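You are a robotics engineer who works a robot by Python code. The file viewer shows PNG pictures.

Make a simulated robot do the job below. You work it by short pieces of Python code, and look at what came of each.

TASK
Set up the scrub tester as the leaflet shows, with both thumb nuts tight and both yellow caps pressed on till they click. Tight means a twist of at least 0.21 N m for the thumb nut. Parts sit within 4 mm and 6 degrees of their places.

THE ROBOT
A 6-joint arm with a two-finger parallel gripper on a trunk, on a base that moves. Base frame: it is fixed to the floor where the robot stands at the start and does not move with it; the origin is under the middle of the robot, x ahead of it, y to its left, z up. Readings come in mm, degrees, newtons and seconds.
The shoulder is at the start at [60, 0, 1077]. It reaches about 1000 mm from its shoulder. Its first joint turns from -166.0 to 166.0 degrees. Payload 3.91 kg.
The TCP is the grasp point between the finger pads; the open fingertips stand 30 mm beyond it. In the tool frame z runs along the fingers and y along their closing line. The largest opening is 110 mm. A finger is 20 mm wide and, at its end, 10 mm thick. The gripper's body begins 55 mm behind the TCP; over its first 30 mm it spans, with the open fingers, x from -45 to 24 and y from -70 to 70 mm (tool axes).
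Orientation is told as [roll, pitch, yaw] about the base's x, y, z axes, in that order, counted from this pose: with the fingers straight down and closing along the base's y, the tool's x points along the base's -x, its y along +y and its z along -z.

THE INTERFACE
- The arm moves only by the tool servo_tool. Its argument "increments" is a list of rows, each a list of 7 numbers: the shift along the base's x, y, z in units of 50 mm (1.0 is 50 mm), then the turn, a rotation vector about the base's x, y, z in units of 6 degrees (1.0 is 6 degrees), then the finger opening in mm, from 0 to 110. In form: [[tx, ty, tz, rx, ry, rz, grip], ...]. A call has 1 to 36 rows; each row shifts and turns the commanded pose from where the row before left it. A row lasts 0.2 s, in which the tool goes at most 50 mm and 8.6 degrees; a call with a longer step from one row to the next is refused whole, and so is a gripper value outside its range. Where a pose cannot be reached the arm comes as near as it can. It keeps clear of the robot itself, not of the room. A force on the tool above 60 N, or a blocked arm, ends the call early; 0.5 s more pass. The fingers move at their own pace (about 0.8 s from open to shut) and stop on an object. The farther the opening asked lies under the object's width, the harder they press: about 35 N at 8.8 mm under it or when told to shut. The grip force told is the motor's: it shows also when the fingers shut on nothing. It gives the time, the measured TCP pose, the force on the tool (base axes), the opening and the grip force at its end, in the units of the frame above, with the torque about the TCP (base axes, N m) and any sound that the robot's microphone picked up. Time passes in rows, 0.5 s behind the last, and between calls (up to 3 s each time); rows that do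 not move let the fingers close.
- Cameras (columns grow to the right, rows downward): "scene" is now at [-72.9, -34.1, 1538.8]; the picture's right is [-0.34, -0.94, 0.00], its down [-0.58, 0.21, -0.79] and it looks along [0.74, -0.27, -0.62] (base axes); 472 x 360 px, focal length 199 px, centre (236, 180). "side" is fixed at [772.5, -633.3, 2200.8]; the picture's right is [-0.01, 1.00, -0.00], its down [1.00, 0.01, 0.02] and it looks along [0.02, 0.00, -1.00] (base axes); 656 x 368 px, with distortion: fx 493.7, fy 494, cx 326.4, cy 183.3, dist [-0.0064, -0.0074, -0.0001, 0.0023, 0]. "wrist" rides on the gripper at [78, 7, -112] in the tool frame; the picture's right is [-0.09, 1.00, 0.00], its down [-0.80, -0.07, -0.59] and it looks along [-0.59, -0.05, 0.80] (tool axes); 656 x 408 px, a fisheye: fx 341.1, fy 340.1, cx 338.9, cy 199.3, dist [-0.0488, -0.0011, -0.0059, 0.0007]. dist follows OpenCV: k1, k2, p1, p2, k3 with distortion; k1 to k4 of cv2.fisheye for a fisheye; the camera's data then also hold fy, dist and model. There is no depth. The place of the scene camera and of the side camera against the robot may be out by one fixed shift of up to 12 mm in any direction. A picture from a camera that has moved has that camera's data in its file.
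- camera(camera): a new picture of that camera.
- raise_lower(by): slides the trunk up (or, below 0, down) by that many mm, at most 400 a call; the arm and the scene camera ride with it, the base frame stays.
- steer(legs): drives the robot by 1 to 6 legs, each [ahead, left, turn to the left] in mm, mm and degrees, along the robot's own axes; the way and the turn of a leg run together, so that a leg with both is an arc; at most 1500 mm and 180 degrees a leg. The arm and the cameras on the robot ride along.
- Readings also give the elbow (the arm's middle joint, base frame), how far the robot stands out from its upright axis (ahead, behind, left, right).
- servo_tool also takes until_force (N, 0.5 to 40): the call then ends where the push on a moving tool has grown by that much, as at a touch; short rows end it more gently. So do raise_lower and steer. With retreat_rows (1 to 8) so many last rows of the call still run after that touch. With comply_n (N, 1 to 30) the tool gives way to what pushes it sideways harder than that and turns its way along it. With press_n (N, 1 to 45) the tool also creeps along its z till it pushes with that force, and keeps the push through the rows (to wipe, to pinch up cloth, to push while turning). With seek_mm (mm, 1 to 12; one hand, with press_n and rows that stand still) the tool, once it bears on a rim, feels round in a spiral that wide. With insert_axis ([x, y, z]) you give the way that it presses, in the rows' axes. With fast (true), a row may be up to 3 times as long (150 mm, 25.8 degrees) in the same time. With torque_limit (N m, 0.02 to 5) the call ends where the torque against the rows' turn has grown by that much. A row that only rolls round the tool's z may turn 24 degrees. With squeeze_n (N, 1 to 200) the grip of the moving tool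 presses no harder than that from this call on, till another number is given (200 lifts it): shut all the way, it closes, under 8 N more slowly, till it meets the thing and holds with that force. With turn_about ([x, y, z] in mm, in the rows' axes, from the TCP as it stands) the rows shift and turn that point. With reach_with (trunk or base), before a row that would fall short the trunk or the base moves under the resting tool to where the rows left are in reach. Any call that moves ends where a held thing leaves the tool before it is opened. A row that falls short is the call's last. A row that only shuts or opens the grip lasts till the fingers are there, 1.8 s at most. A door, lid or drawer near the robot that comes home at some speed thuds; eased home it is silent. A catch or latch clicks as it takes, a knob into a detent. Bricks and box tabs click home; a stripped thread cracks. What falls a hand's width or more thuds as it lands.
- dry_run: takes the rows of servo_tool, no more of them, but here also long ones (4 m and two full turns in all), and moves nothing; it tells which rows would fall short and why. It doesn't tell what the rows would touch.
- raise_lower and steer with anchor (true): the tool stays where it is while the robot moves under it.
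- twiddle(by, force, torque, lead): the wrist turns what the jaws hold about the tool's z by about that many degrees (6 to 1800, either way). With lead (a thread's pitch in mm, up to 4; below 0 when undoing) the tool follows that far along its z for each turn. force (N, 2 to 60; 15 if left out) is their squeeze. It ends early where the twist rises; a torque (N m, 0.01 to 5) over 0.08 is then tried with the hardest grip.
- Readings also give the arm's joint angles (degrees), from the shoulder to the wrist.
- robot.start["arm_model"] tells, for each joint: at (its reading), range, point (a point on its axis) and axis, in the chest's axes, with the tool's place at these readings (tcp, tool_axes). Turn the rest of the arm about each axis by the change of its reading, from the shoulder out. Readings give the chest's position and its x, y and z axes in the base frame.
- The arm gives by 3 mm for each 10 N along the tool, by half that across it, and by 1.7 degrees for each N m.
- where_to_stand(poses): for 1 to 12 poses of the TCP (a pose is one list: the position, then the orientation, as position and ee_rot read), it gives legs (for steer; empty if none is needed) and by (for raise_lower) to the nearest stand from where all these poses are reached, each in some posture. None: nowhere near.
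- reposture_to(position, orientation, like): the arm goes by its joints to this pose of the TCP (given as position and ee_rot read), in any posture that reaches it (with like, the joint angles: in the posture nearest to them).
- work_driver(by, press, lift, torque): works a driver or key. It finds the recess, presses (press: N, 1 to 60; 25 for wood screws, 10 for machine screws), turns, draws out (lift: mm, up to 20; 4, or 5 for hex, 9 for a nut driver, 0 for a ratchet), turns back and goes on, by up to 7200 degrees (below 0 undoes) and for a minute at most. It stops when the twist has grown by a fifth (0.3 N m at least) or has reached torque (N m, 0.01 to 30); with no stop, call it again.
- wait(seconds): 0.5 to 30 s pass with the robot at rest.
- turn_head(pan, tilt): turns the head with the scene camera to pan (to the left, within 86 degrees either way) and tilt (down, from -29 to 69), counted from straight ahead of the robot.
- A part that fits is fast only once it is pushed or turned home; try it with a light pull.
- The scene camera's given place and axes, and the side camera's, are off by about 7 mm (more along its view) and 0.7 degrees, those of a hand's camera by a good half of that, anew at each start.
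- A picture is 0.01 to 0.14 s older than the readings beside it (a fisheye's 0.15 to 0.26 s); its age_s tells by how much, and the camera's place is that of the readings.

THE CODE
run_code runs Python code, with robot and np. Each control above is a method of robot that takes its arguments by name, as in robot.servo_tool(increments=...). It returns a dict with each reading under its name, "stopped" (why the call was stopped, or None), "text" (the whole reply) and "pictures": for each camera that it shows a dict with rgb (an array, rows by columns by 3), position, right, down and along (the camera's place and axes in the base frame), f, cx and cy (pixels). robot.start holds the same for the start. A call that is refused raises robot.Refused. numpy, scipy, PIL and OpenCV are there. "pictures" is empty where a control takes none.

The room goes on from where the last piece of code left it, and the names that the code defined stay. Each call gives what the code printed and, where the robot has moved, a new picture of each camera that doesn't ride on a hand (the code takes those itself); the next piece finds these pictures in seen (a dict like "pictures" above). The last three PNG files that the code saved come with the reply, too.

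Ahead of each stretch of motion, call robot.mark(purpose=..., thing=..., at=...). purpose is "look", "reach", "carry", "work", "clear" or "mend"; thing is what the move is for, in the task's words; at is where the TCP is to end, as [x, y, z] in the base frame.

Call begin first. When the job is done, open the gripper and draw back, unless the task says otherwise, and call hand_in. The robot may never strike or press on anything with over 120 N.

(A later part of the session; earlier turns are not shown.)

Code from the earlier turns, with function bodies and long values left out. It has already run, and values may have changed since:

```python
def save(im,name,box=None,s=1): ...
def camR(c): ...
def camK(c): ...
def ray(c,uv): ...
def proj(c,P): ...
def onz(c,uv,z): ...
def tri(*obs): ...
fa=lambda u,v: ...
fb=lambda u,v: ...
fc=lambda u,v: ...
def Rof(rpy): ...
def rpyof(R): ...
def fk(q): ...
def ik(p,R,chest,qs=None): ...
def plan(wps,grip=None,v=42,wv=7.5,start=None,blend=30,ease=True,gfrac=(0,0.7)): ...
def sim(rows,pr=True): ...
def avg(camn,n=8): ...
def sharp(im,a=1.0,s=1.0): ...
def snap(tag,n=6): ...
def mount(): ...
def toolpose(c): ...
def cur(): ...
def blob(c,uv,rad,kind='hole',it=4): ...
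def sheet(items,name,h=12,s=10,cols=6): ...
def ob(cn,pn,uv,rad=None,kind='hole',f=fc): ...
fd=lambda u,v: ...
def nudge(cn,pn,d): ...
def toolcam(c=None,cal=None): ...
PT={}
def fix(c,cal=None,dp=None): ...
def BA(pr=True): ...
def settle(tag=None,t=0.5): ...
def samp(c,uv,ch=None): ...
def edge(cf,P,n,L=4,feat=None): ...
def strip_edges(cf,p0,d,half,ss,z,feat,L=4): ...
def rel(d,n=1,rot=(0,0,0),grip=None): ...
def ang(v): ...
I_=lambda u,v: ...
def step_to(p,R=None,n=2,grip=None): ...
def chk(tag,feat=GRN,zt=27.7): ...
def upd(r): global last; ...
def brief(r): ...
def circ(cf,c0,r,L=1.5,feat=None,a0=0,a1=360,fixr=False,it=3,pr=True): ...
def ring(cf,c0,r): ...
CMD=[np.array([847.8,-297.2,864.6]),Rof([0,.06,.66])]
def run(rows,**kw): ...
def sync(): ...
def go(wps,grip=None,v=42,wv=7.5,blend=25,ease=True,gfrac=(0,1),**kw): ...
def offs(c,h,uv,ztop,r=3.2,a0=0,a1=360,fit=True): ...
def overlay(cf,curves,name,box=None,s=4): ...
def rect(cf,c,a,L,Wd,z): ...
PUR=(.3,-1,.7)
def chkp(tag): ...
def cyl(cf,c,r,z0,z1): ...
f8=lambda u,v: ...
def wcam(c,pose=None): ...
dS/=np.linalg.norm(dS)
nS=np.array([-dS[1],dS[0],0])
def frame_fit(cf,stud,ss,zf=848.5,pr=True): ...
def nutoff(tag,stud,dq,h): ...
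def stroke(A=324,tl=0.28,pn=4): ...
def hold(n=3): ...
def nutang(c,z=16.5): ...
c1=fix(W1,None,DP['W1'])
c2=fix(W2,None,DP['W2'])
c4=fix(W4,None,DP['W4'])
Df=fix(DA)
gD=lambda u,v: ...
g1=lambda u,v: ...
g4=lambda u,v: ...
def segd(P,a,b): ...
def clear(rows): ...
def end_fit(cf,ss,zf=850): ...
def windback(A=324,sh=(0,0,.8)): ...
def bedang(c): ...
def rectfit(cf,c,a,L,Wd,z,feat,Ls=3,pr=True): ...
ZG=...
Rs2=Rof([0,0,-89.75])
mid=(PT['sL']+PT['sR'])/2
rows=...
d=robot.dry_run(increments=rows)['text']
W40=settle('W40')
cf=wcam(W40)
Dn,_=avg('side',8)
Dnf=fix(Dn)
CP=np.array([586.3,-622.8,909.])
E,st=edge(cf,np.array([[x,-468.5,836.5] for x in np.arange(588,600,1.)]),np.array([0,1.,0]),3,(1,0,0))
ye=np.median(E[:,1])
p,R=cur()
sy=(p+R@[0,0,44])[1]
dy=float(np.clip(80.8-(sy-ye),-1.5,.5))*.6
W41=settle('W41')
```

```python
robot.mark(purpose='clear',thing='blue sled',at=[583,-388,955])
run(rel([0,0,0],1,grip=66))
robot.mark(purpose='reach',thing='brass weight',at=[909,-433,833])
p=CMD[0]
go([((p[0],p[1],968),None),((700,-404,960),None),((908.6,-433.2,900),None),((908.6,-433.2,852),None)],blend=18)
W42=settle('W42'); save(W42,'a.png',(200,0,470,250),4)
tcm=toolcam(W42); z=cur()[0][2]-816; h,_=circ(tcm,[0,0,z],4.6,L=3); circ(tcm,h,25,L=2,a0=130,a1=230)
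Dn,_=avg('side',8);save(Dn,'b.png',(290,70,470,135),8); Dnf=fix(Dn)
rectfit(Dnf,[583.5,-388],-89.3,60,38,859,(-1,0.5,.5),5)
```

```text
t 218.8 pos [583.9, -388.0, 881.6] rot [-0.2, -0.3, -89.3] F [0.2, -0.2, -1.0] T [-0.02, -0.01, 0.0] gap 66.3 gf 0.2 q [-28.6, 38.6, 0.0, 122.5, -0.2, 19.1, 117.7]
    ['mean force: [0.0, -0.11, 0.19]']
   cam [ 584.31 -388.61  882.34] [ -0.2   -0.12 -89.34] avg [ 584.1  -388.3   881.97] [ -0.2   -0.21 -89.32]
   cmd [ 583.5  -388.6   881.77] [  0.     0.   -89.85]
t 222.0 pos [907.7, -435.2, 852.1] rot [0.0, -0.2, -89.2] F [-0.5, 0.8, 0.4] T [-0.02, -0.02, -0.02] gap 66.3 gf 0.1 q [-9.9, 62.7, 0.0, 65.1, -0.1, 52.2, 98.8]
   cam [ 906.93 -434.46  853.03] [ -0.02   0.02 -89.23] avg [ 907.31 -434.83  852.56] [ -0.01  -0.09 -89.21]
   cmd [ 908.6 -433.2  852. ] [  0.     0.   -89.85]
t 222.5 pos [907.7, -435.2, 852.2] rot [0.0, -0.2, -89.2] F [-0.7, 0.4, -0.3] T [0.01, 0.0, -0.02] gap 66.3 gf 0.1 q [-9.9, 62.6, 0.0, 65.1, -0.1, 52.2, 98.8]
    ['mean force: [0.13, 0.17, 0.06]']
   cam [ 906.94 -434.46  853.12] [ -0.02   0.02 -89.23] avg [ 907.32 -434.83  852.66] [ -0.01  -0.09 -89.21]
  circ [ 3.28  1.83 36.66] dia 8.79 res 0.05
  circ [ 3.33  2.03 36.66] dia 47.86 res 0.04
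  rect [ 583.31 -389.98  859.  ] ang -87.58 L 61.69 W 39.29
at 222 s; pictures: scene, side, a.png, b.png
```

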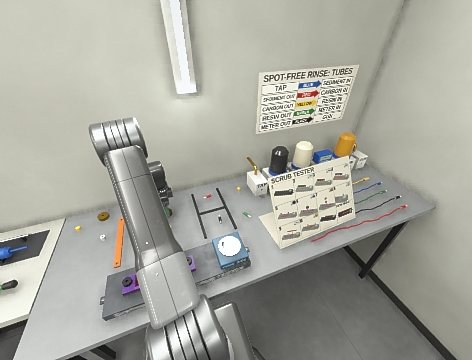

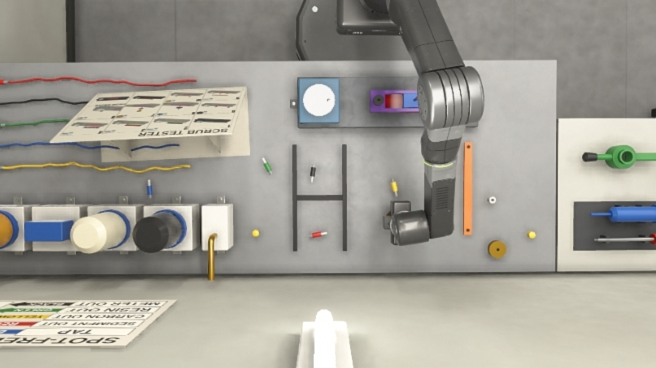

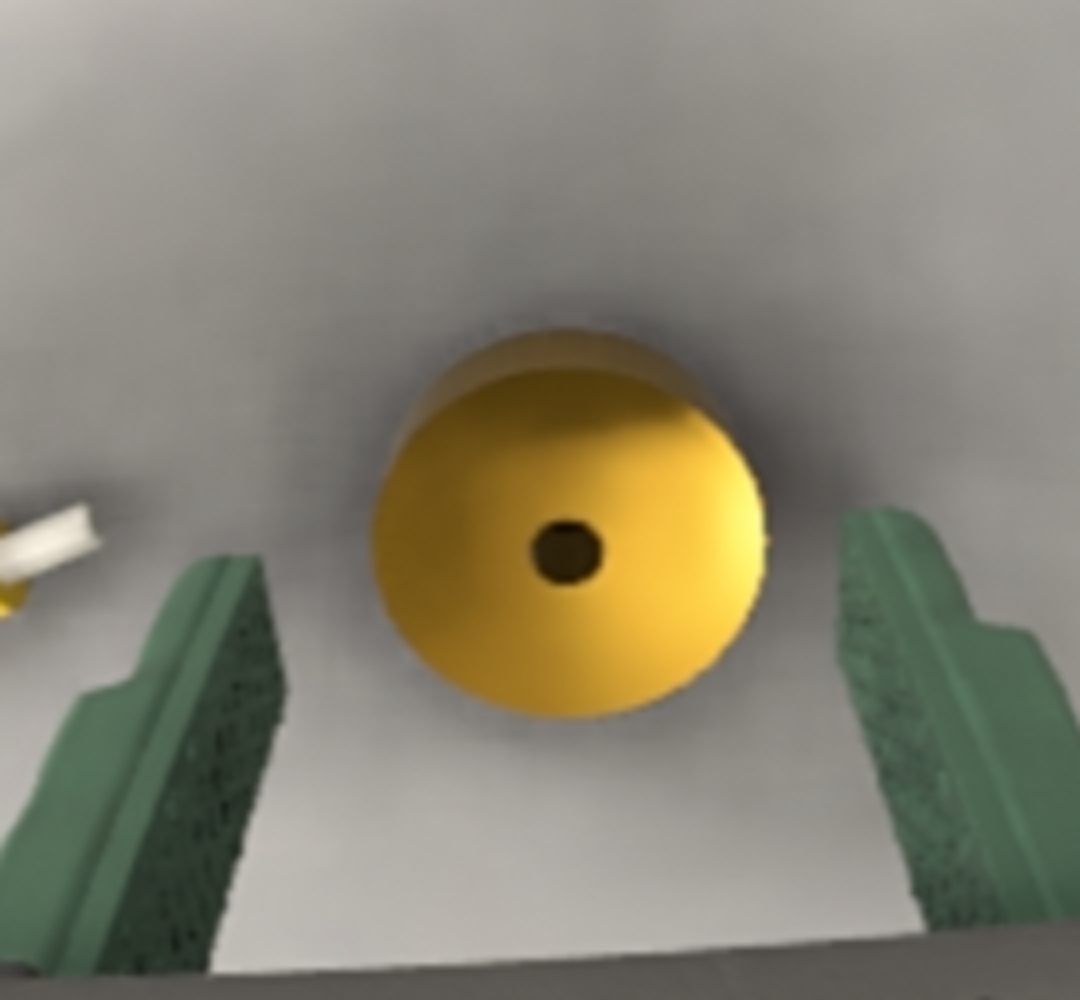

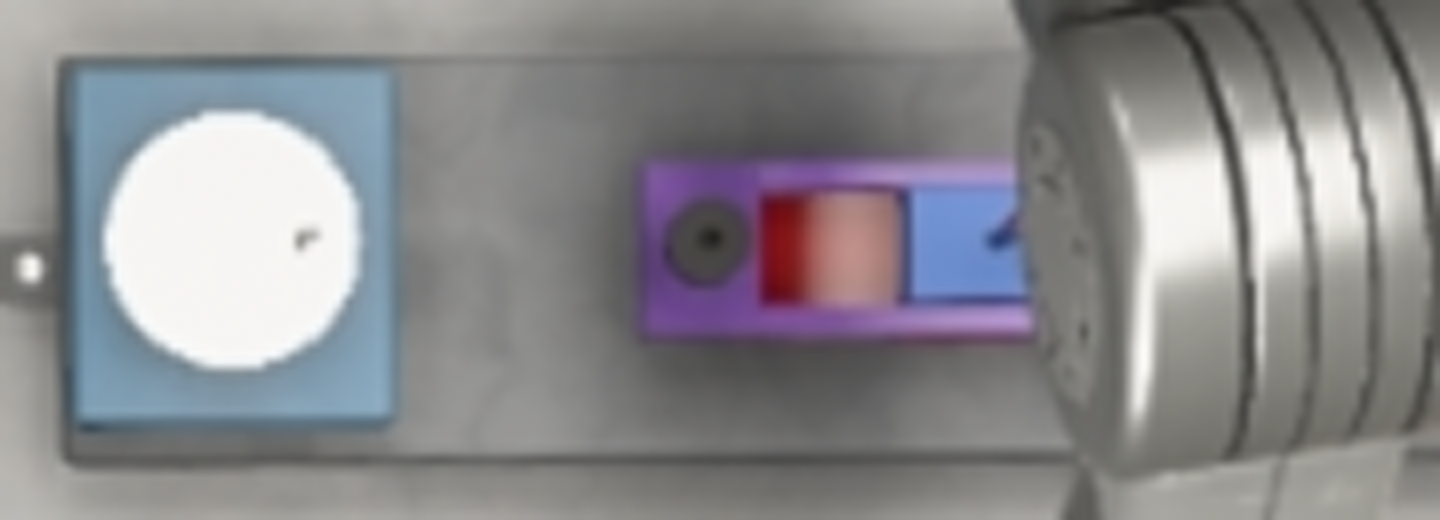

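```python
def grab(h,zc,grip,k=.8,rpy=None):
    p,R=cur(); d=R@np.array(h)
    go([((CMD[0][0]+d[0]*k,CMD[0][1]+d[1]*k,CMD[0][2]+zc-p[2]),rpy)],v=10)
    run(rel([0,0,0],1,grip=grip)); return cur()[0][2]
ZG=grab(h,833,36)
robot.mark(purpose='carry',thing='brass weight',at=[584,-388,892])
W43=snap('W43',3); hw,_=circ(toolcam(W43),[0,0,ZG-816],4.4,L=3)
p=CMD[0]; tg=np.array([583.6,-388.3,0])-CMD[1]@hw
go([((p[0],p[1],890),None),((680,-400,975),None),((tg[0],tg[1],978),None),((tg[0],tg[1],949.5),None)],blend=18)
W44=settle('W44'); save(W44,'a.png',(200,0,470,250),4); hw,_=circ(toolcam(W44),[0,0,ZG-816],4.4,L=3)
```

```text
t 223.3 pos [908.4, -431.5, 833.8] rot [0.0, -0.2, -89.2] F [-0.4, 0.1, 0.0] T [0.01, 0.02, 0.01] gap 66.3 gf 0.0 q [-10.1, 64.8, 0.0, 64.3, -0.1, 50.8, 99.1]
   cam [ 909.41 -430.41  833.14] [ -0.01  -0.   -89.18] avg [ 908.9  -430.95  833.47] [ -0.    -0.1  -89.19]
   cmd [ 910.02 -430.61  832.34] [  0.     0.   -89.85]
t 224.1 pos [909.9, -432.1, 833.9] rot [-0.1, -0.2, -89.2] F [-0.1, 0.4, 2.7] T [-0.02, 0.02, 0.0] gap 46.1 gf 34.6 q [-10.1, 64.9, 0.0, 64.1, -0.1, 51.0, 99.1]
    ['mean force: [0.23, 0.4, 0.66]']
   cam [ 909.03 -430.83  832.67] [ -0.11  -0.01 -89.24] avg [ 909.47 -431.46  833.29] [ -0.1   -0.1  -89.22]
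   cmd [ 910.02 -430.61  832.34] [  0.     0.   -89.85]
  circ [-0.14  0.13 17.29] dia 8.97 res 0.04
t 227.0 pos [583.1, -390.8, 951.4] rot [-0.1, -0.2, -89.3] F [0.4, 0.2, -2.2] T [0.0, -0.02, -0.02] gap 46.1 gf 35.1 q [-28.4, 25.9, 0.0, 121.1, -0.1, 33.1, 117.4]
   cam [ 582.41 -389.86  951.35] [ -0.07  -0.07 -89.24] avg [ 582.76 -390.33  951.38] [ -0.09  -0.14 -89.27]
   cmd [ 583.47 -388.16  949.5 ] [  0.     0.   -89.85]
t 227.5 pos [582.8, -390.7, 951.3] rot [0.0, -0.2, -89.2] F [0.2, 0.6, -1.5] T [0.0, 0.0, 0.0] gap 46.1 gf 34.9 q [-28.5, 25.9, 0.0, 121.1, -0.1, 33.0, 117.4]
    ['mean force: [-0.24, 0.08, -2.55]']
   cam [ 582.17 -389.78  951.16] [ -0.06  -0.08 -89.22] avg [ 582.49 -390.24  951.23] [ -0.03  -0.14 -89.21]
  circ [-0.15  0.05 17.29] dia 9.02 res 0.05
at 227 s; pictures: scene, side, a.png
```

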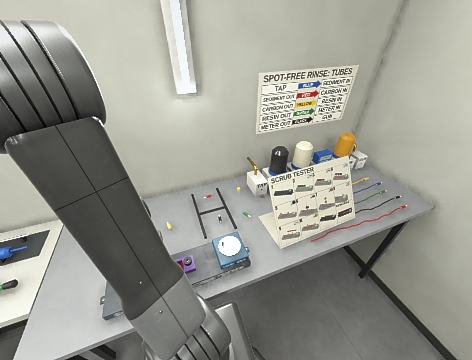

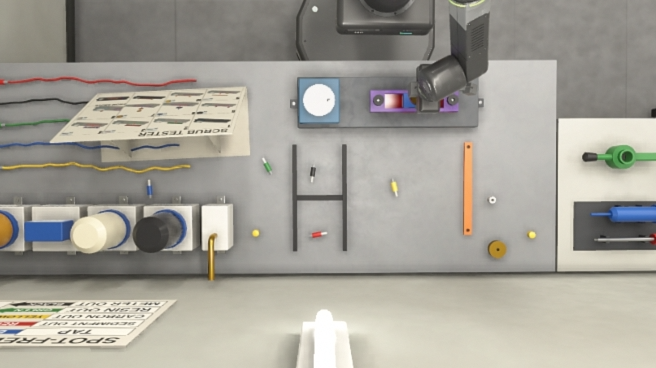

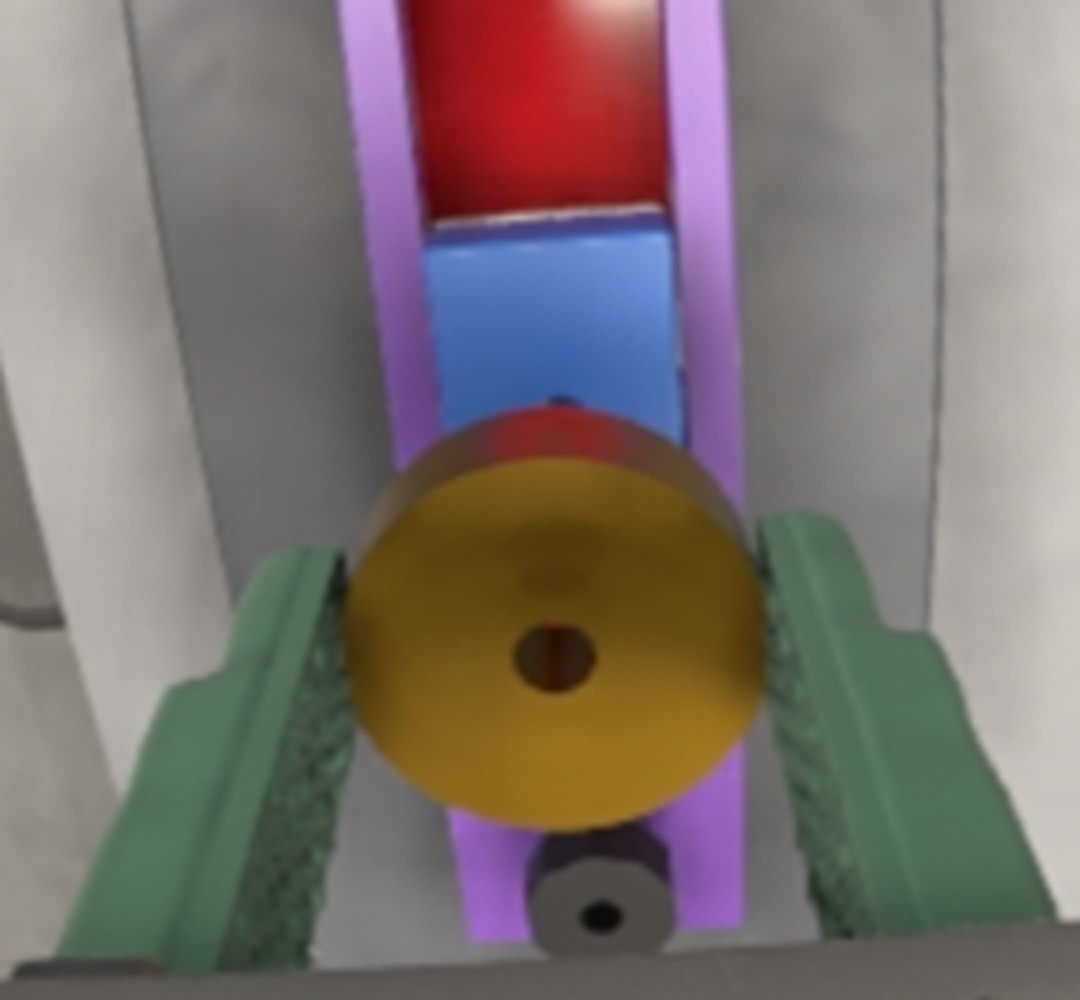

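```python
def sled_fit(cf,c0,pr=True):
    c=np.array([c0[0],c0[1],859.])
    for it in range(2):
        o=[np.median((edge(cf,c+np.linspace(-26,-12,10)[:,None]*dS+sg*18.8*nS,nS,2.5,(-.6,1,0))[0]-c)@nS) for sg in(-1,1)]
        f_=[np.median((edge(cf,c-[0,0,9]+np.linspace(-60,-15,20)[:,None]*dS+sg*29*nS,nS,3,PUR)[0]-c)@nS) for sg in(-1,1)]
        ts=np.linspace(-34,-26,81); v=np.mean([samp(cf,proj(cf,c-[0,0,20]+t_*nS+ts[:,None]*dS)[None])[0] for t_ in np.linspace(-14,14,29)],0); v=np.minimum(v[:,0],v[:,1])
        w_=np.clip(v-(v.max()+np.median(v))/2,0,None)*(np.abs(ts-ts[v.argmax()])<2); e=w_@ts/w_.sum()
        e2=np.median((edge(cf,c-29.7*dS+np.linspace(-14,14,15)[:,None]*nS,dS,2,(-.5,0,1))[0]-c)@dS)
        out=c+nS*np.mean(o)+dS*(e+30); fo=np.mean(f_)-np.mean(o); c=out
    if pr: print('  sled',c.round(2),'w %.2f frame w %.2f frame-sled %.2f topedge-pad %.2f'%(o[1]-o[0],f_[1]-f_[0],fo,e2-e))
    return c
P41=(np.array([584.25,-388.63,881.75]),Rof([-.13,-.14,-89.32])); s41=sled_fit(wcam(W41,P41),P41[0]); dsl=P41[0]+P41[1]@[0,.08,22.6]-s41; print(dsl)
cf=wcam(W44); s=sled_fit(cf,[583.6,-388.3])+dsl; p,R=cur(); o=s-(p+R@[hw[0],hw[1],33.3]); print(o)
nr,_=circ(cf,[584.7,-487.8,867.5],4.1,L=3); print('nut to sled',s-nr)
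sheet([(cf,proj(cf,s),'pin',[ring(cf,s,4)])],'a.png',h=20,s=12,cols=1)
```

```text
sled [ 584.21 -389.65  859.  ] w 37.53 frame w 57.68 frame-sled 0.03 topedge-pad -1.04
[0.07 0.96 0.15]
  sled [ 583.52 -390.56  859.  ] w 37.64 frame w 58.20 frame-sled 0.45 topedge-pad -0.64
[  1.075   0.864 -58.781]
  circ [ 584.91 -488.02  867.5 ] dia 7.78 res 0.03
nut to sled [-1.319 98.415 -8.35 ]
at 227 s; pictures: a.png
```

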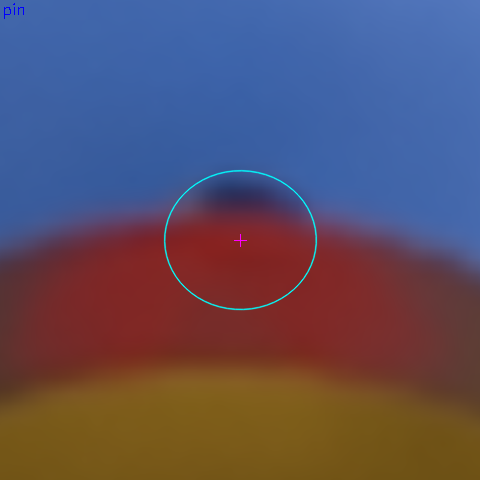

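```python
r=run(rel([.8,.5,-3],1)+rel([0,0,-10],5),until_force=5)
W45=settle('W45'); cf=wcam(W45); s=sled_fit(cf,[583.6,-389])+dsl; p,R=cur(); o=s-(p+R@[hw[0],hw[1],33.3]); print(o)
circ(toolcam(W45),[0,0,ZG-816],4.4,L=3)
save(W45,'a.png',(200,0,470,250),4)
```

```text
t 229.0 pos [583.5, -388.6, 938.0] rot [0.0, -0.2, -89.2] F [0.9, -0.7, -2.4] T [-0.03, 0.0, 0.02] gap 46.1 gf 34.7 q [-28.7, 28.4, 0.0, 121.4, -0.1, 30.3, 117.6]
   cam [ 584.01 -387.94  938.79] [ -0.12   0.04 -89.25] avg [ 583.75 -388.27  938.4 ] [ -0.06  -0.08 -89.22]
   cmd [ 584.27 -387.66  936.5 ] [  0.     0.   -89.85]
t 229.5 pos [583.5, -388.7, 938.2] rot [0.0, -0.2, -89.2] F [0.3, 0.0, -2.0] T [0.04, -0.03, -0.01] gap 46.1 gf 35.3 q [-28.6, 28.4, 0.0, 121.4, -0.1, 30.3, 117.6]
    ['mean force: [0.09, 0.31, -2.27]']
   cam [ 583.88 -388.02  938.97] [ -0.12   0.05 -89.27] avg [ 583.69 -388.36  938.58] [ -0.06  -0.07 -89.23]
  sled [ 583.47 -390.39  859.  ] w 37.91 frame w 58.33 frame-sled 0.24 topedge-pad -0.67
[ -0.168  -0.876 -46.135]
  circ [-0.13  0.03 17.29] dia 9.01 res 0.06
at 230 s; pictures: scene, side, a.png
```

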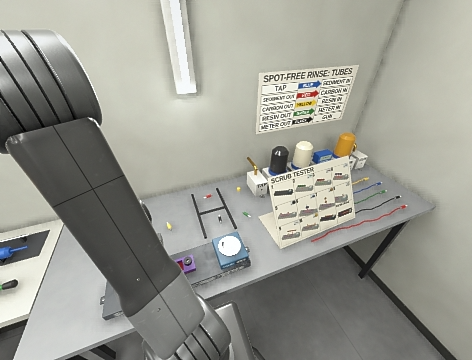

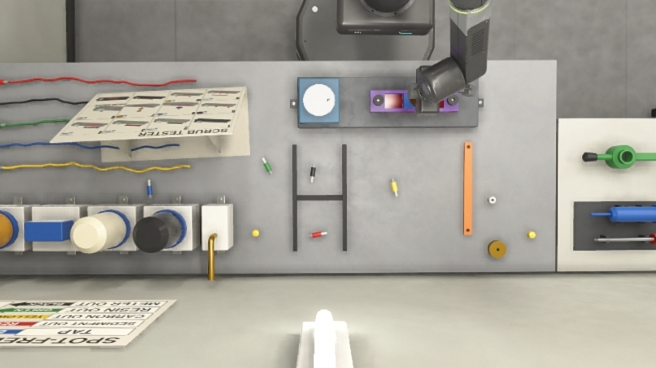

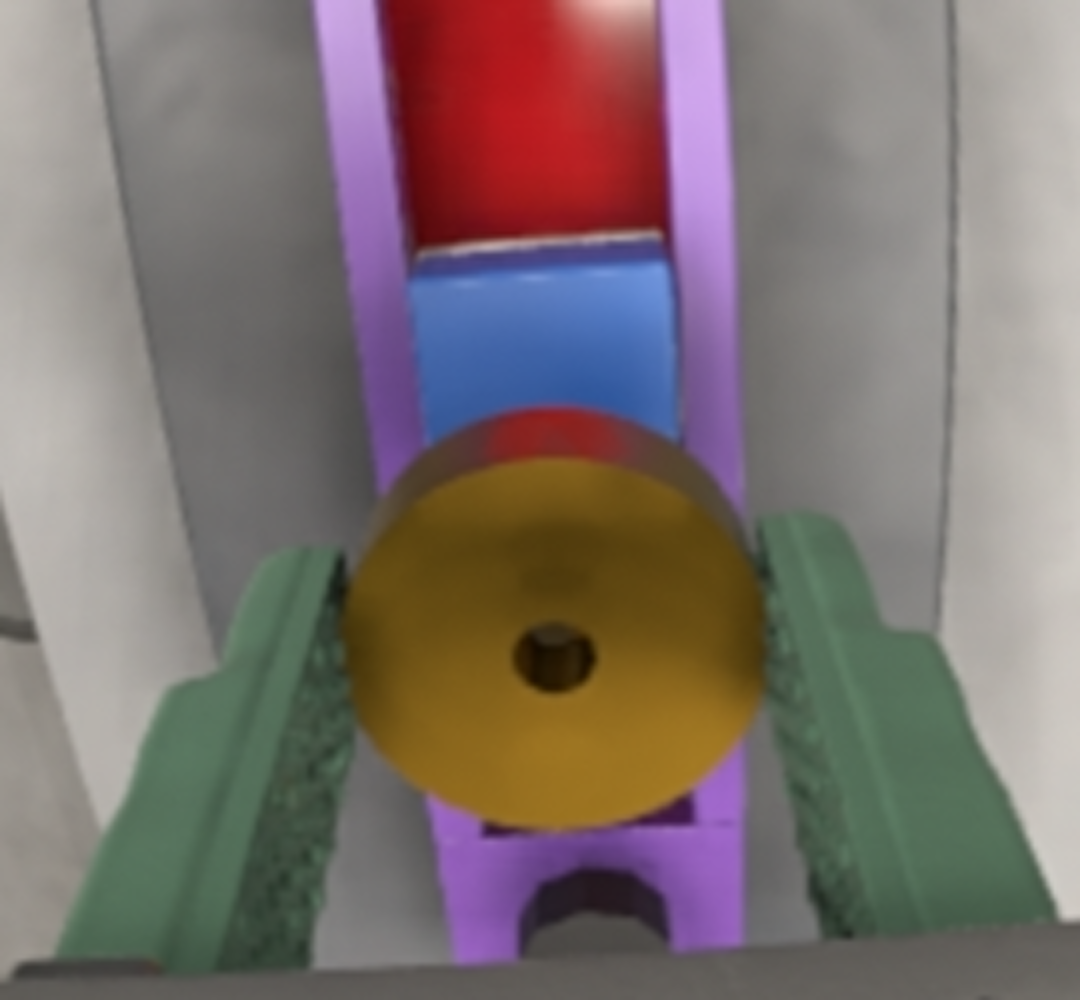

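```python
r=run(rel([0,-.2,-41],9)+rel([0,0,-7.5],5),until_force=7)
W46=snap('W46'); save(W46,'a.png',(200,0,470,250),4); P46=cur(); s=sled_fit(wcam(W46),[583.6,-389])+dsl; print(s)
p=CMD[0]
rows=plan([((p[0],p[1],968),None),((700,-320,955),[0,0,-60]),((993.4,-143,895),[0,0,0]),((993.4,-143,852),None)],start=(CMD[0].copy(),CMD[1].copy()),blend=18,grip=66)
print(robot.dry_run(increments=rows+rel([0,0,-20],1))['text']); clear(rows)
```

```text
t 232.7 pos [584.0, -389.2, 893.9] rot [0.0, -0.2, -89.2] F [0.5, 0.8, -2.2] T [0.01, -0.02, -0.04] gap 46.1 gf 35.1 q [-28.6, 36.5, 0.0, 122.4, -0.1, 21.2, 117.6]
    ["stopped in row 13: the force on the tool changed by as much as was asked; the commanded pose now lies on the row's line, as far along as the tool got"]
   cam [ 584.94 -388.59  892.88] [ -0.03  -0.03 -89.2 ] avg [ 584.47 -388.89  893.39] [ -0.01  -0.12 -89.2 ]
   cmd [ 584.27 -387.86  893.39] [  0.     0.   -89.85]
  sled [ 584.49 -390.04  859.  ] w 37.93 frame w 57.89 frame-sled -0.40 topedge-pad -1.03
[ 584.562 -389.078  859.15 ]
every row is in reach
axis distance to leaflet: upper arm, forearm, hand, camera [514. 472. 459. 465.] q end [-30.  86.   0.  12.  -0.  82.  29.]
at 233 s; pictures: scene, side, a.png
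```

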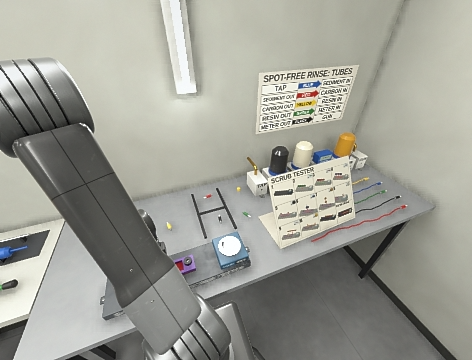

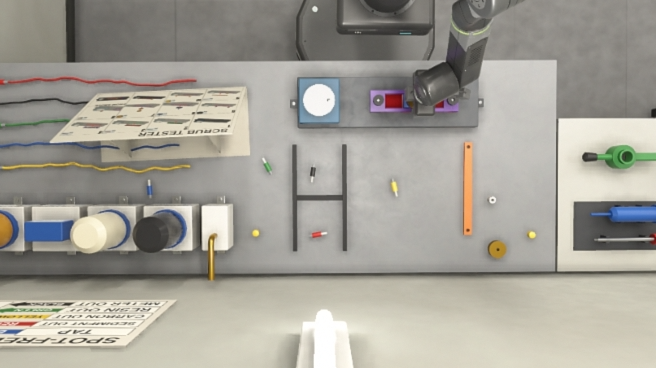

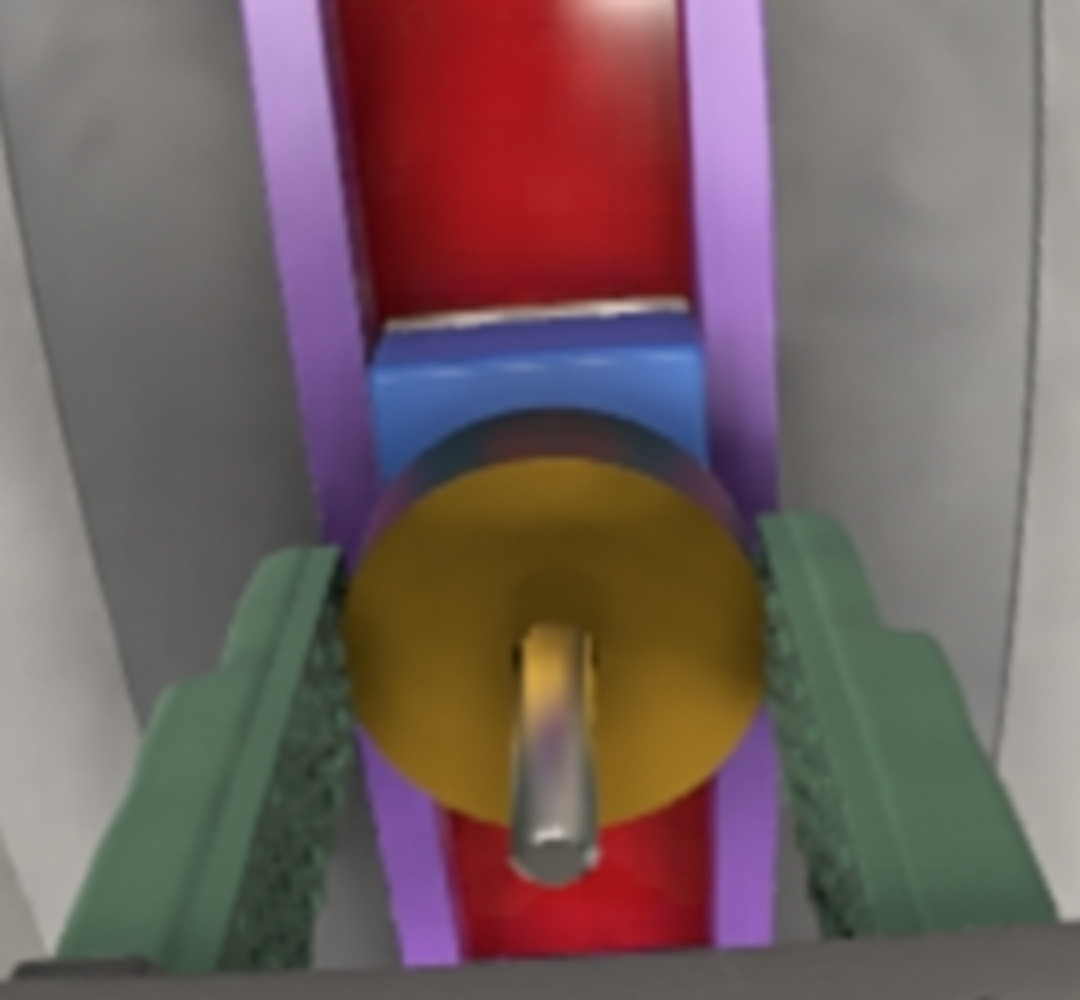

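```python
robot.mark(purpose='clear',thing='brass weight',at=[584,-388,960])
run(rel([0,0,0],1,grip=66))
robot.mark(purpose='reach',thing='brass weight',at=[993,-143,833])
run(rows)
W47=settle('W47'); save(W47,'a.png',None,2)
tcm=toolcam(W47); z=cur()[0][2]-816; h,_=circ(tcm,[0,0,z],24,L=5,a0=110,a1=250); h,_=circ(tcm,h,4.5,L=2)
Dn,_=avg('side',10);save(Dn,'b.png',(290,70,470,135),8); Dnf=fix(Dn); DW1=Dn
circ(Dnf,[584,-389,875.5],24,L=4,feat=(1,1,-2))
for s_ in('sL','sR'): print(onz(Dnf,blob(Dn,proj(Dnf,PT[s_]),3,'bright'),859.5))
```

```text
t 233.5 pos [583.8, -388.9, 894.1] rot [-0.1, -0.2, -89.2] F [0.2, -0.2, 0.4] T [-0.02, 0.01, 0.0] gap 66.2 gf 0.1 q [-28.7, 36.5, 0.0, 122.3, -0.1, 21.3, 117.7]
    ['mean force: [0.16, -0.35, -0.33]']
   cam [ 584.75 -388.25  893.13] [ -0.07  -0.06 -89.2 ] avg [ 584.27 -388.58  893.62] [ -0.09  -0.13 -89.2 ]
   cmd [ 584.27 -387.86  893.39] [  0.     0.   -89.85]
t 237.9 pos [993.8, -143.0, 851.8] rot [0.1, -0.1, 0.6] F [0.5, -0.5, 0.2] T [-0.01, 0.01, -0.01] gap 66.2 gf 0.1 q [-30.2, 85.1, 0.0, 13.7, 0.0, 80.9, 29.2]
   cam [ 994.38 -143.09  851.49] [ 0.05 -0.04  0.67] avg [ 994.09 -143.05  851.64] [ 0.07 -0.07  0.64]
   cmd [ 993.4 -143.   852. ] [-0.  0.  0.]
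t 238.4 pos [993.7, -142.9, 851.8] rot [0.1, -0.1, 0.6] F [0.3, 0.3, 0.3] T [0.02, -0.02, 0.0] gap 66.2 gf 0.0 q [-30.2, 85.1, 0.0, 13.7, 0.0, 80.9, 29.2]
    ['mean force: [0.2, -0.02, 0.16]']
   cam [ 994.26 -143.    851.48] [ 0.04 -0.03  0.67] avg [ 993.98 -142.95  851.64] [ 0.07 -0.06  0.64]
  circ [ 1.3   0.44 35.64] dia 48.07 res 0.03
  circ [ 1.2   0.43 35.64] dia 9.01 res 0.05
  circ [ 584.14 -389.98  875.5 ] dia 48.45 res 0.18
[ 581.861 -287.795  859.5  ]
[ 584.331 -487.742  859.5  ]
at 238 s; pictures: scene, side, a.png, b.png
```

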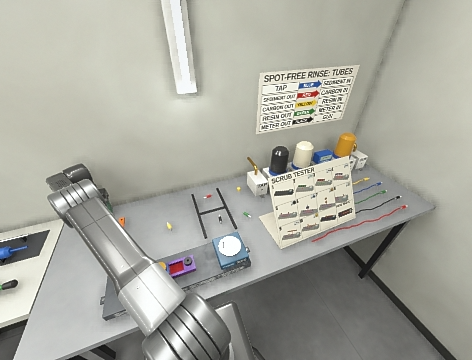

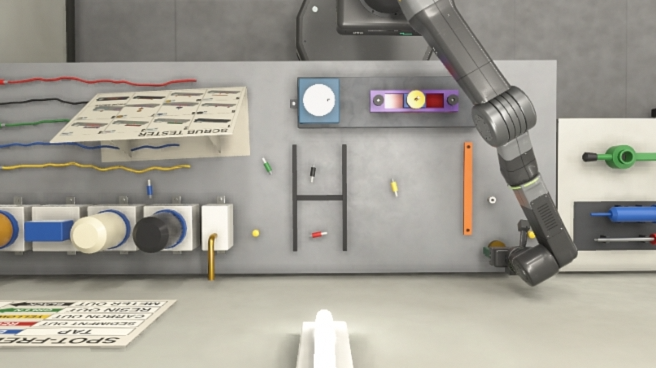

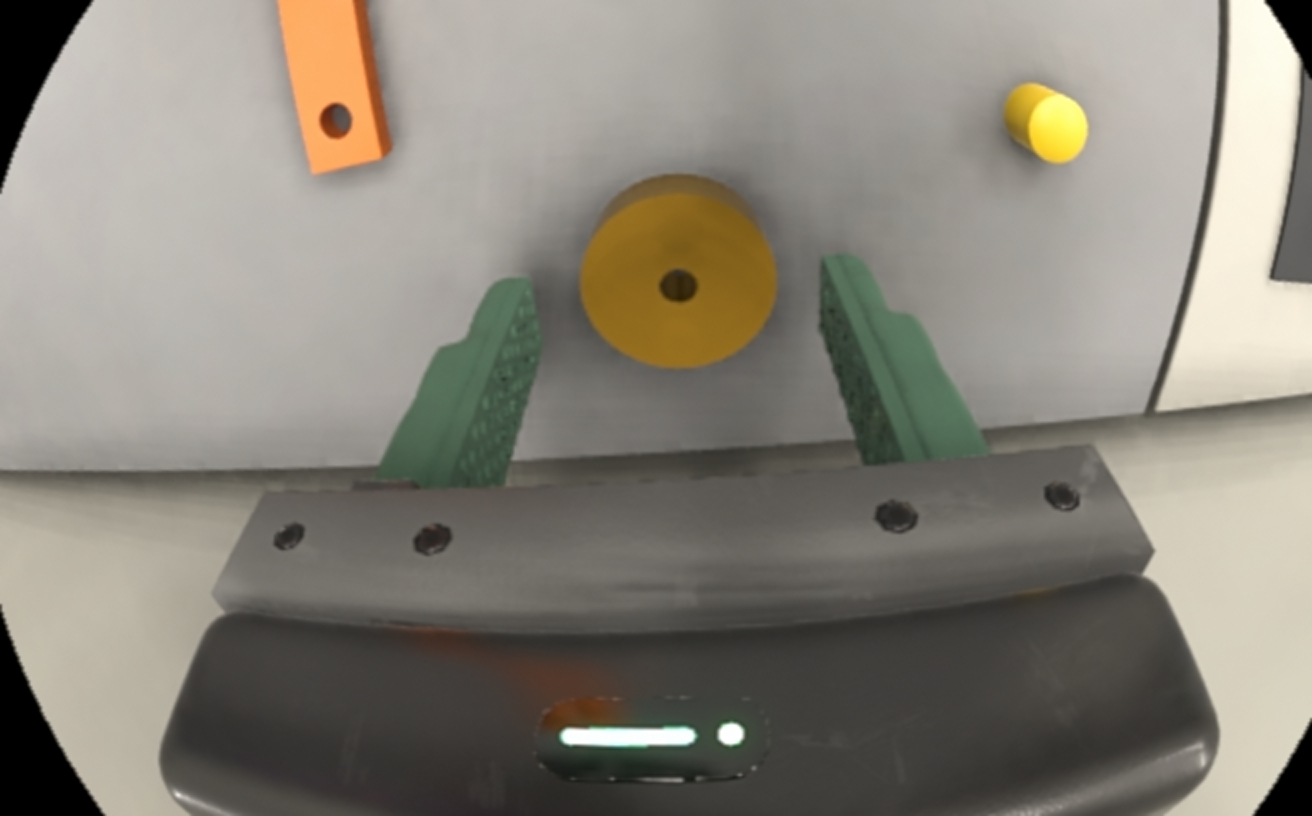

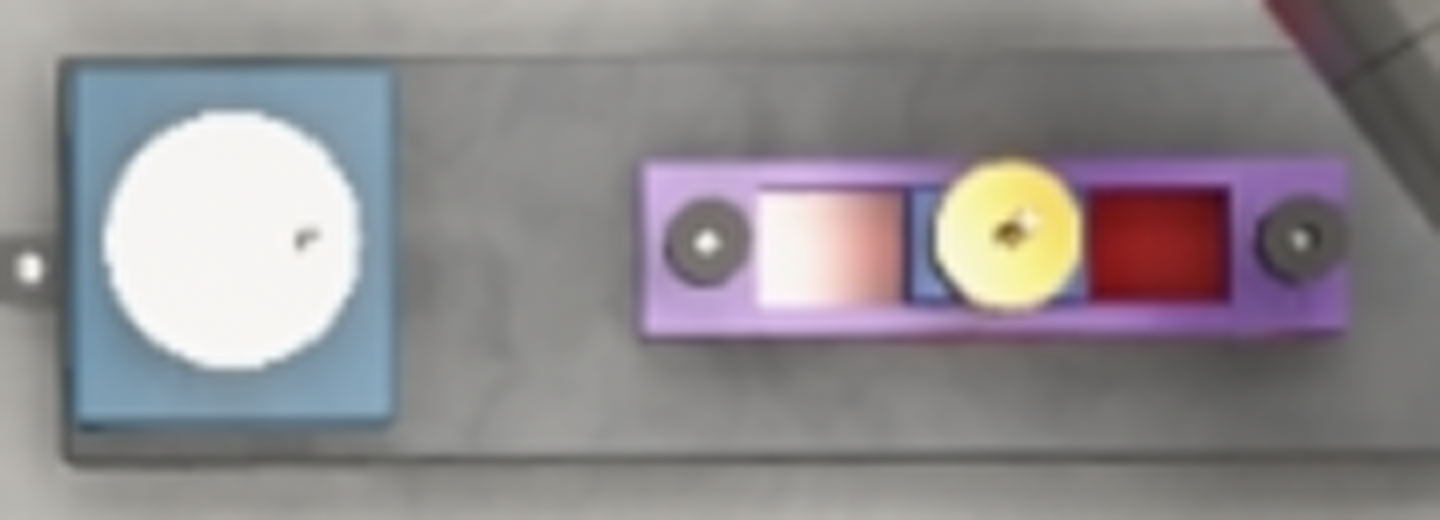

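```python
print('pin top by D',onz(Dnf,(290+1029.5/8-.5,70+217.5/8-.5),913))
ZG=grab(h,833,36)
robot.mark(purpose='carry',thing='brass weight',at=[584,-388,909])
W48=snap('W48',3); hw,_=circ(toolcam(W48),[0,0,ZG-816],4.4,L=3)
p=CMD[0]; Rw=Rof([0,0,-89.85]); tg=np.array([584.2,-388.0,0])-Rw@hw
go([((p[0]-2,p[1]-1,885),None),((690,-325,972),[0,0,-70]),((tg[0],tg[1],978),Rw),((tg[0],tg[1],949.5),None)],blend=18)
W49=settle('W49'); save(W49,'a.png',(200,0,470,250),4); hw,_=circ(toolcam(W49),[0,0,ZG-816],4.4,L=3)
cf=wcam(W49); s=sled_fit(cf,[583.6,-388.3])+dsl; p,R=cur(); o=s-(p+R@[hw[0],hw[1],33.3]); print(o)
w1,_=circ(cf,[s[0],s[1],876],24,L=1.5,a0=20,a1=160,fixr=True)
nr,_=circ(cf,[584.7,-487.8,867.5],4.1,L=3); print('nut to sled',s-nr)
```

```text
pin top by D [ 583.049 -389.481  913.   ]
t 239.4 pos [992.1, -141.4, 832.4] rot [0.1, -0.1, 0.6] F [-0.8, -0.1, 0.7] T [0.02, -0.02, 0.02] gap 66.2 gf 0.1 q [-30.3, 86.4, 0.0, 13.9, 0.0, 79.5, 29.3]
   cam [ 993.01 -142.52  834.67] [ 0.05 -0.11  0.64] avg [ 992.56 -141.96  833.54] [ 0.08 -0.11  0.62]
   cmd [ 992.47 -142.63  833.36] [-0.  0.  0.]
t 240.2 pos [992.1, -141.6, 832.8] rot [0.0, 0.0, 0.6] F [0.0, 0.7, 0.5] T [0.04, 0.0, 0.02] gap 47.1 gf 35.1 q [-30.3, 86.4, 0.0, 13.8, 0.0, 79.7, 29.3]
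    ['mean force: [0.14, 0.26, -0.07]']
   cam [ 993.02 -142.64  835.03] [-0.01 -0.02  0.63] avg [ 992.56 -142.12  833.92] [-0.   -0.01  0.62]
   cmd [ 992.47 -142.63  833.36] [-0.  0.  0.]
  circ [-0.07  0.13 17.92] dia 8.99 res 0.07
t 244.4 pos [582.6, -388.7, 948.2] rot [0.1, -0.1, -89.0] F [0.0, -0.6, -2.2] T [-0.03, 0.01, 0.03] gap 47.1 gf 34.9 q [-28.6, 26.4, 0.0, 121.2, -0.4, 32.3, 117.7]
   cam [ 582.58 -389.86  949.12] [  0.09  -0.24 -89.2 ] avg [ 582.59 -389.28  948.66] [  0.09  -0.17 -89.1 ]
   cmd [ 584.07 -387.93  949.5 ] [  0.     0.   -89.85]
t 244.9 pos [582.6, -388.7, 948.4] rot [0.1, -0.1, -89.0] F [0.0, 0.1, -2.7] T [0.0, -0.02, 0.0] gap 47.1 gf 35.6 q [-28.6, 26.4, 0.0, 121.2, -0.4, 32.4, 117.7]
    ['mean force: [0.01, -0.07, -2.5]']
   cam [ 582.51 -389.85  949.3 ] [  0.1   -0.23 -89.19] avg [ 582.55 -389.27  948.85] [  0.1   -0.17 -89.1 ]
  circ [-0.02  0.18 17.92] dia 8.97 res 0.10
  sled [ 583.53 -388.93  859.  ] w 37.36 frame w 58.09 frame-sled -0.30 topedge-pad -0.78
[  0.813   1.419 -56.403]
  circ [ 583.41 -387.74  876.  ] dia 48.00 res 0.05
  circ [ 584.37 -487.19  867.5 ] dia 7.80 res 0.05
nut to sled [-0.771 99.223 -8.35 ]
at 245 s; pictures: scene, side, a.png
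```

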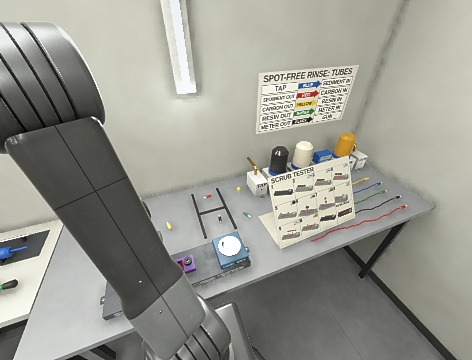

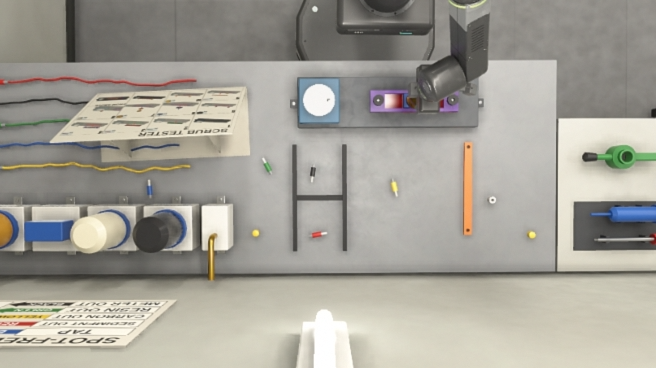

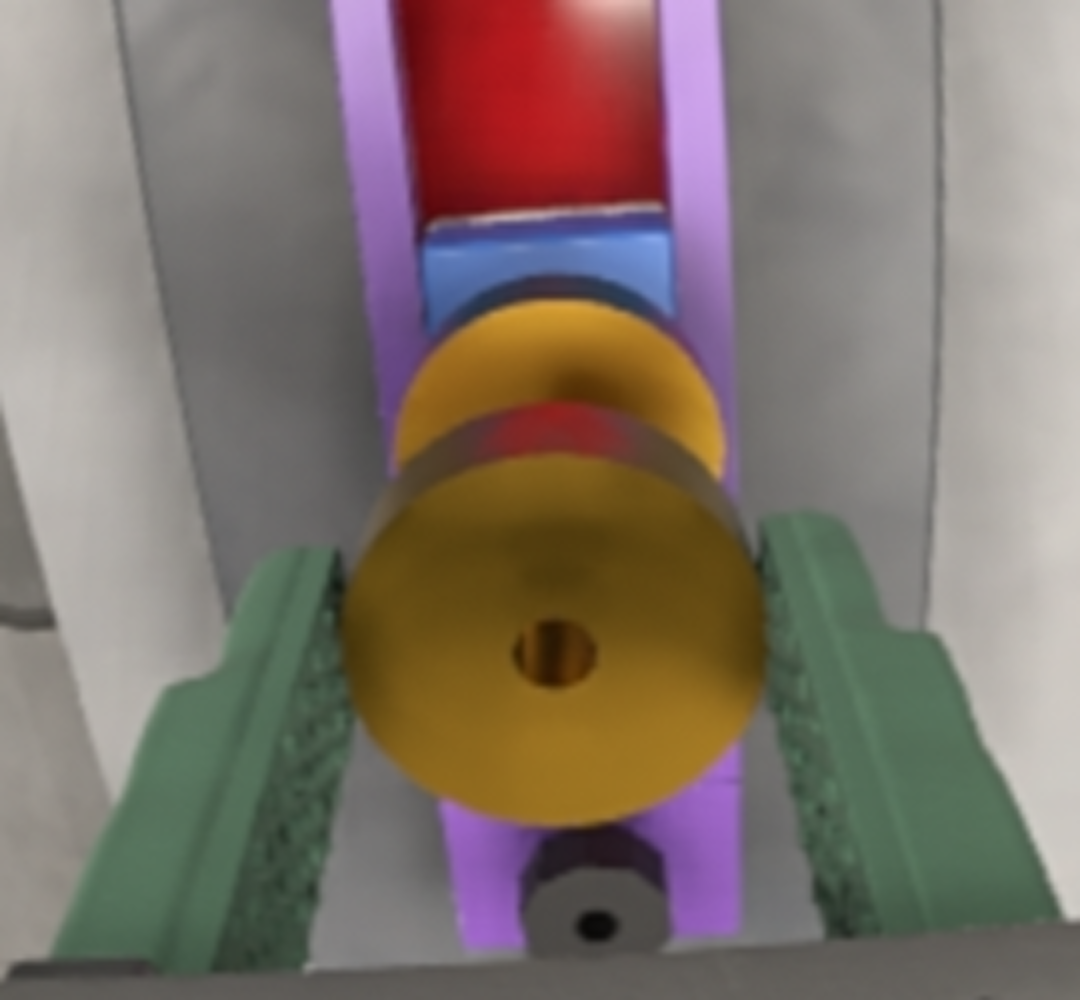

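```python
r=run(rel([.5,.8,-.7],1)+rel([0,0,-10],5)+rel([0,0,-24],5)+rel([0,0,-7.5],5),until_force=6)
W50=settle('W50'); cf=wcam(W50); s=sled_fit(cf,[583.6,-389])+dsl; p,R=cur(); o=s-(p+R@[hw[0],hw[1],33.3]); print(o)
circ(toolcam(W50),[0,0,ZG-816],24,L=1.5,a0=110,a1=250)
save(W50,'a.png',(200,0,470,250),4)
```

```text
t 248.6 pos [585.2, -387.7, 909.5] rot [0.1, -0.1, -89.0] F [-0.2, -1.0, -1.8] T [0.04, -0.01, 0.01] gap 47.1 gf 35.4 q [-28.8, 33.4, 0.0, 122.1, -0.5, 24.5, 118.0]
    ["stopped in row 16: the force on the tool changed by as much as was asked; the commanded pose now lies on the row's line, as far along as the tool got"]
   cam [ 584.03 -387.82  909.72] [  0.08  -0.17 -89.16] avg [ 584.61 -387.76  909.61] [  0.09  -0.13 -89.08]
   cmd [ 584.57 -387.13  909.61] [  0.     0.   -89.85]
t 249.2 pos [585.2, -387.7, 909.5] rot [0.1, -0.1, -89.0] F [-0.1, -0.2, -1.5] T [-0.01, 0.0, -0.02] gap 47.1 gf 34.5 q [-28.8, 33.4, 0.0, 122.1, -0.5, 24.4, 118.0]
    ['mean force: [0.11, 0.3, -1.56]']
   cam [ 584.05 -387.73  909.72] [  0.08  -0.17 -89.15] avg [ 584.62 -387.71  909.61] [  0.09  -0.13 -89.08]
  sled [ 584.42 -388.81  859.  ] w 37.51 frame w 57.82 frame-sled -0.46 topedge-pad -1.00
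[ -0.368  -0.039 -17.159]
  circ [-1.09  0.12 17.92] dia 46.22 res 0.07
at 249 s; pictures: scene, side, a.png
```

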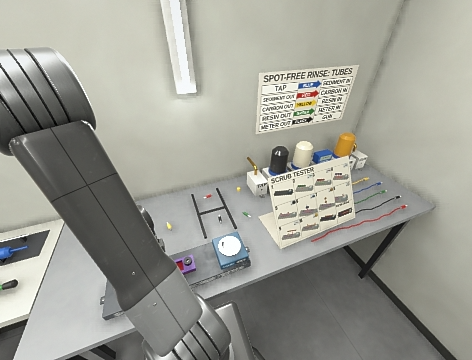

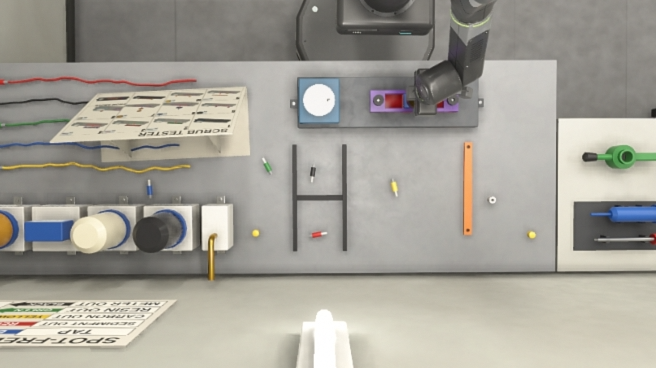

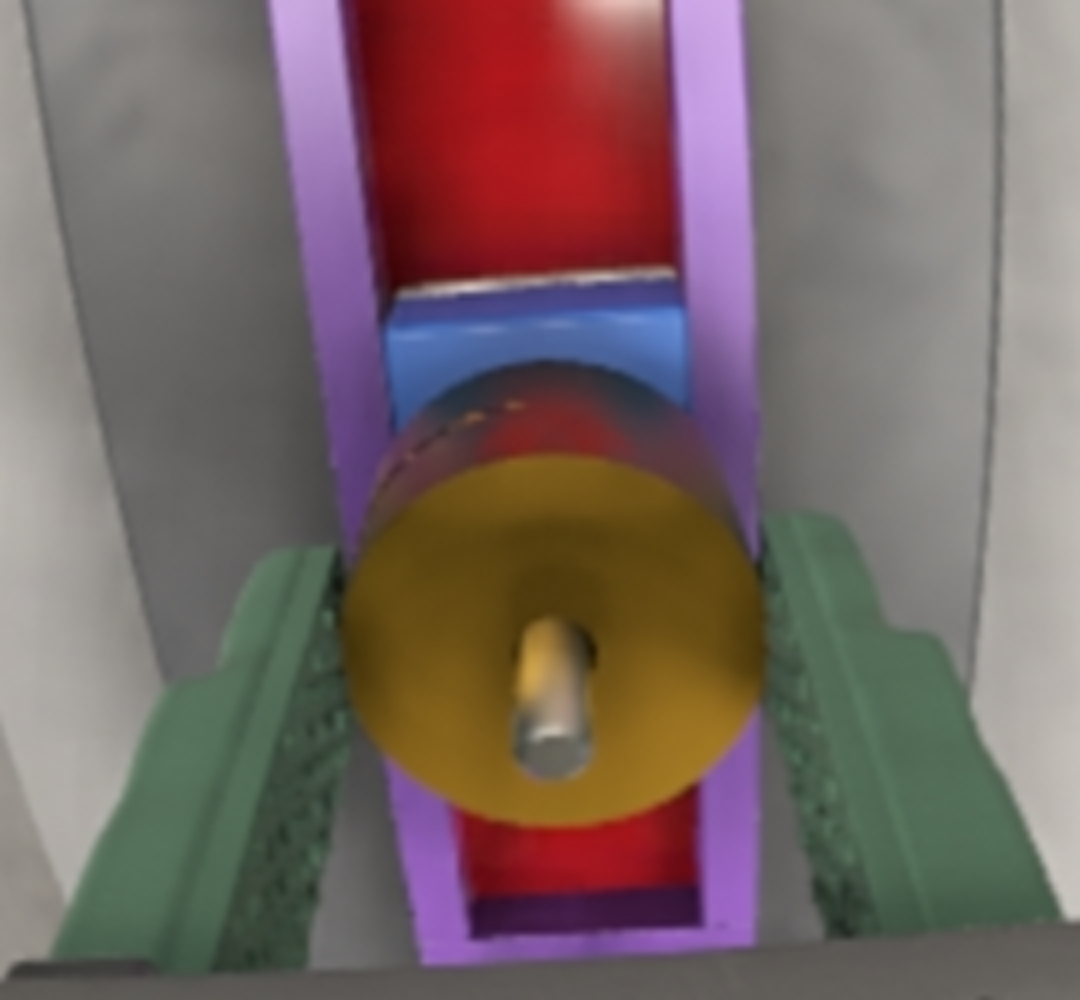

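```python
def winend(cf,s):
    out=[]
    for z_,ft in((837.4,(1,0,0)),(850.6,(0,0,1))):
        E,st=edge(cf,np.array([[x,-468.5,z_] for x in np.arange(572,598,1.)]),np.array([0,1.,0]),3.5,ft); out.append(s[1]-np.median(E[:,1]))
    print('pin from window end (want 80.8)',np.round(out,2))
winend(cf,s)
winend(wcam(W46,P46),np.array([584.56,-389.08]))
Dw=fix(DW1)
for y0,z_,ft in((-420,859.5,(0,1,0)),(-359,859.5,(0,0,1)),(-308.5,850.5,(0,0,1)),(-508.5,850.5,(0,0,1))):
    E,st=edge(Dw,np.array([[x,y0,z_] for x in (np.arange(596,600,.5) if z_>855 else np.arange(570,598,1.))]),np.array([0,1.,0]),3.5,ft); print(y0,np.median(E[:,1]))
cf47=wcam(W47,(np.array([993.98,-142.95,851.64]),Rof([.07,-.06,.64]))); circ(cf47,onz(cf47,fc(336,120),808),4.7,L=1.5)
```

```text
pin from window end (want 80.8) [80.8  78.81]
pin from window end (want 80.8) [79.88 78.9 ]
-420 -418.59666797693615
-359 -358.67135144343797
-308.5 -308.8067322431892
-508.5 -507.69983245262415
  circ [ 940.03 -225.19  808.  ] dia 9.65 res 0.03
at 249 s; pictures: none, as the robot has not moved
```

```python
robot.mark(purpose='work',thing='blue sled',at=[584,-386,910])
run(rel([-.3,2.1,0],3))
W51=settle('W51'); cf=wcam(W51); s=sled_fit(cf,[583.6,-387.5])+dsl; winend(cf,s)
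```

```text
t 249.8 pos [586.0, -385.4, 911.1] rot [0.1, -0.1, -89.0] F [-0.2, -1.7, -2.1] T [-0.03, 0.02, -0.02] gap 47.1 gf 34.9 q [-29.2, 33.4, 0.0, 122.1, -0.6, 24.5, 118.5]
   cam [ 584.25 -385.28  909.07] [  0.06  -0.2  -89.12] avg [ 585.13 -385.34  910.09] [  0.08  -0.15 -89.06]
   cmd [ 584.27 -385.03  909.61] [  0.     0.   -89.85]
t 250.3 pos [584.1, -384.3, 909.2] rot [0.1, -0.1, -89.0] F [0.3, -0.5, -2.8] T [0.0, 0.0, -0.01] gap 47.1 gf 34.7 q [-29.3, 33.4, 0.0, 122.1, -0.6, 24.5, 118.6]
    ['mean force: [0.07, -0.53, -2.16]']
   cam [ 583.68 -385.71  909.09] [  0.1   -0.21 -89.02] avg [ 583.89 -385.    909.14] [  0.1   -0.15 -89.01]
  sled [ 583.88 -386.62  859.  ] w 37.49 frame w 57.67 frame-sled -0.38 topedge-pad -1.00
pin from window end (want 80.8) [82.01 80.3 ]
at 250 s; pictures: scene, side
```

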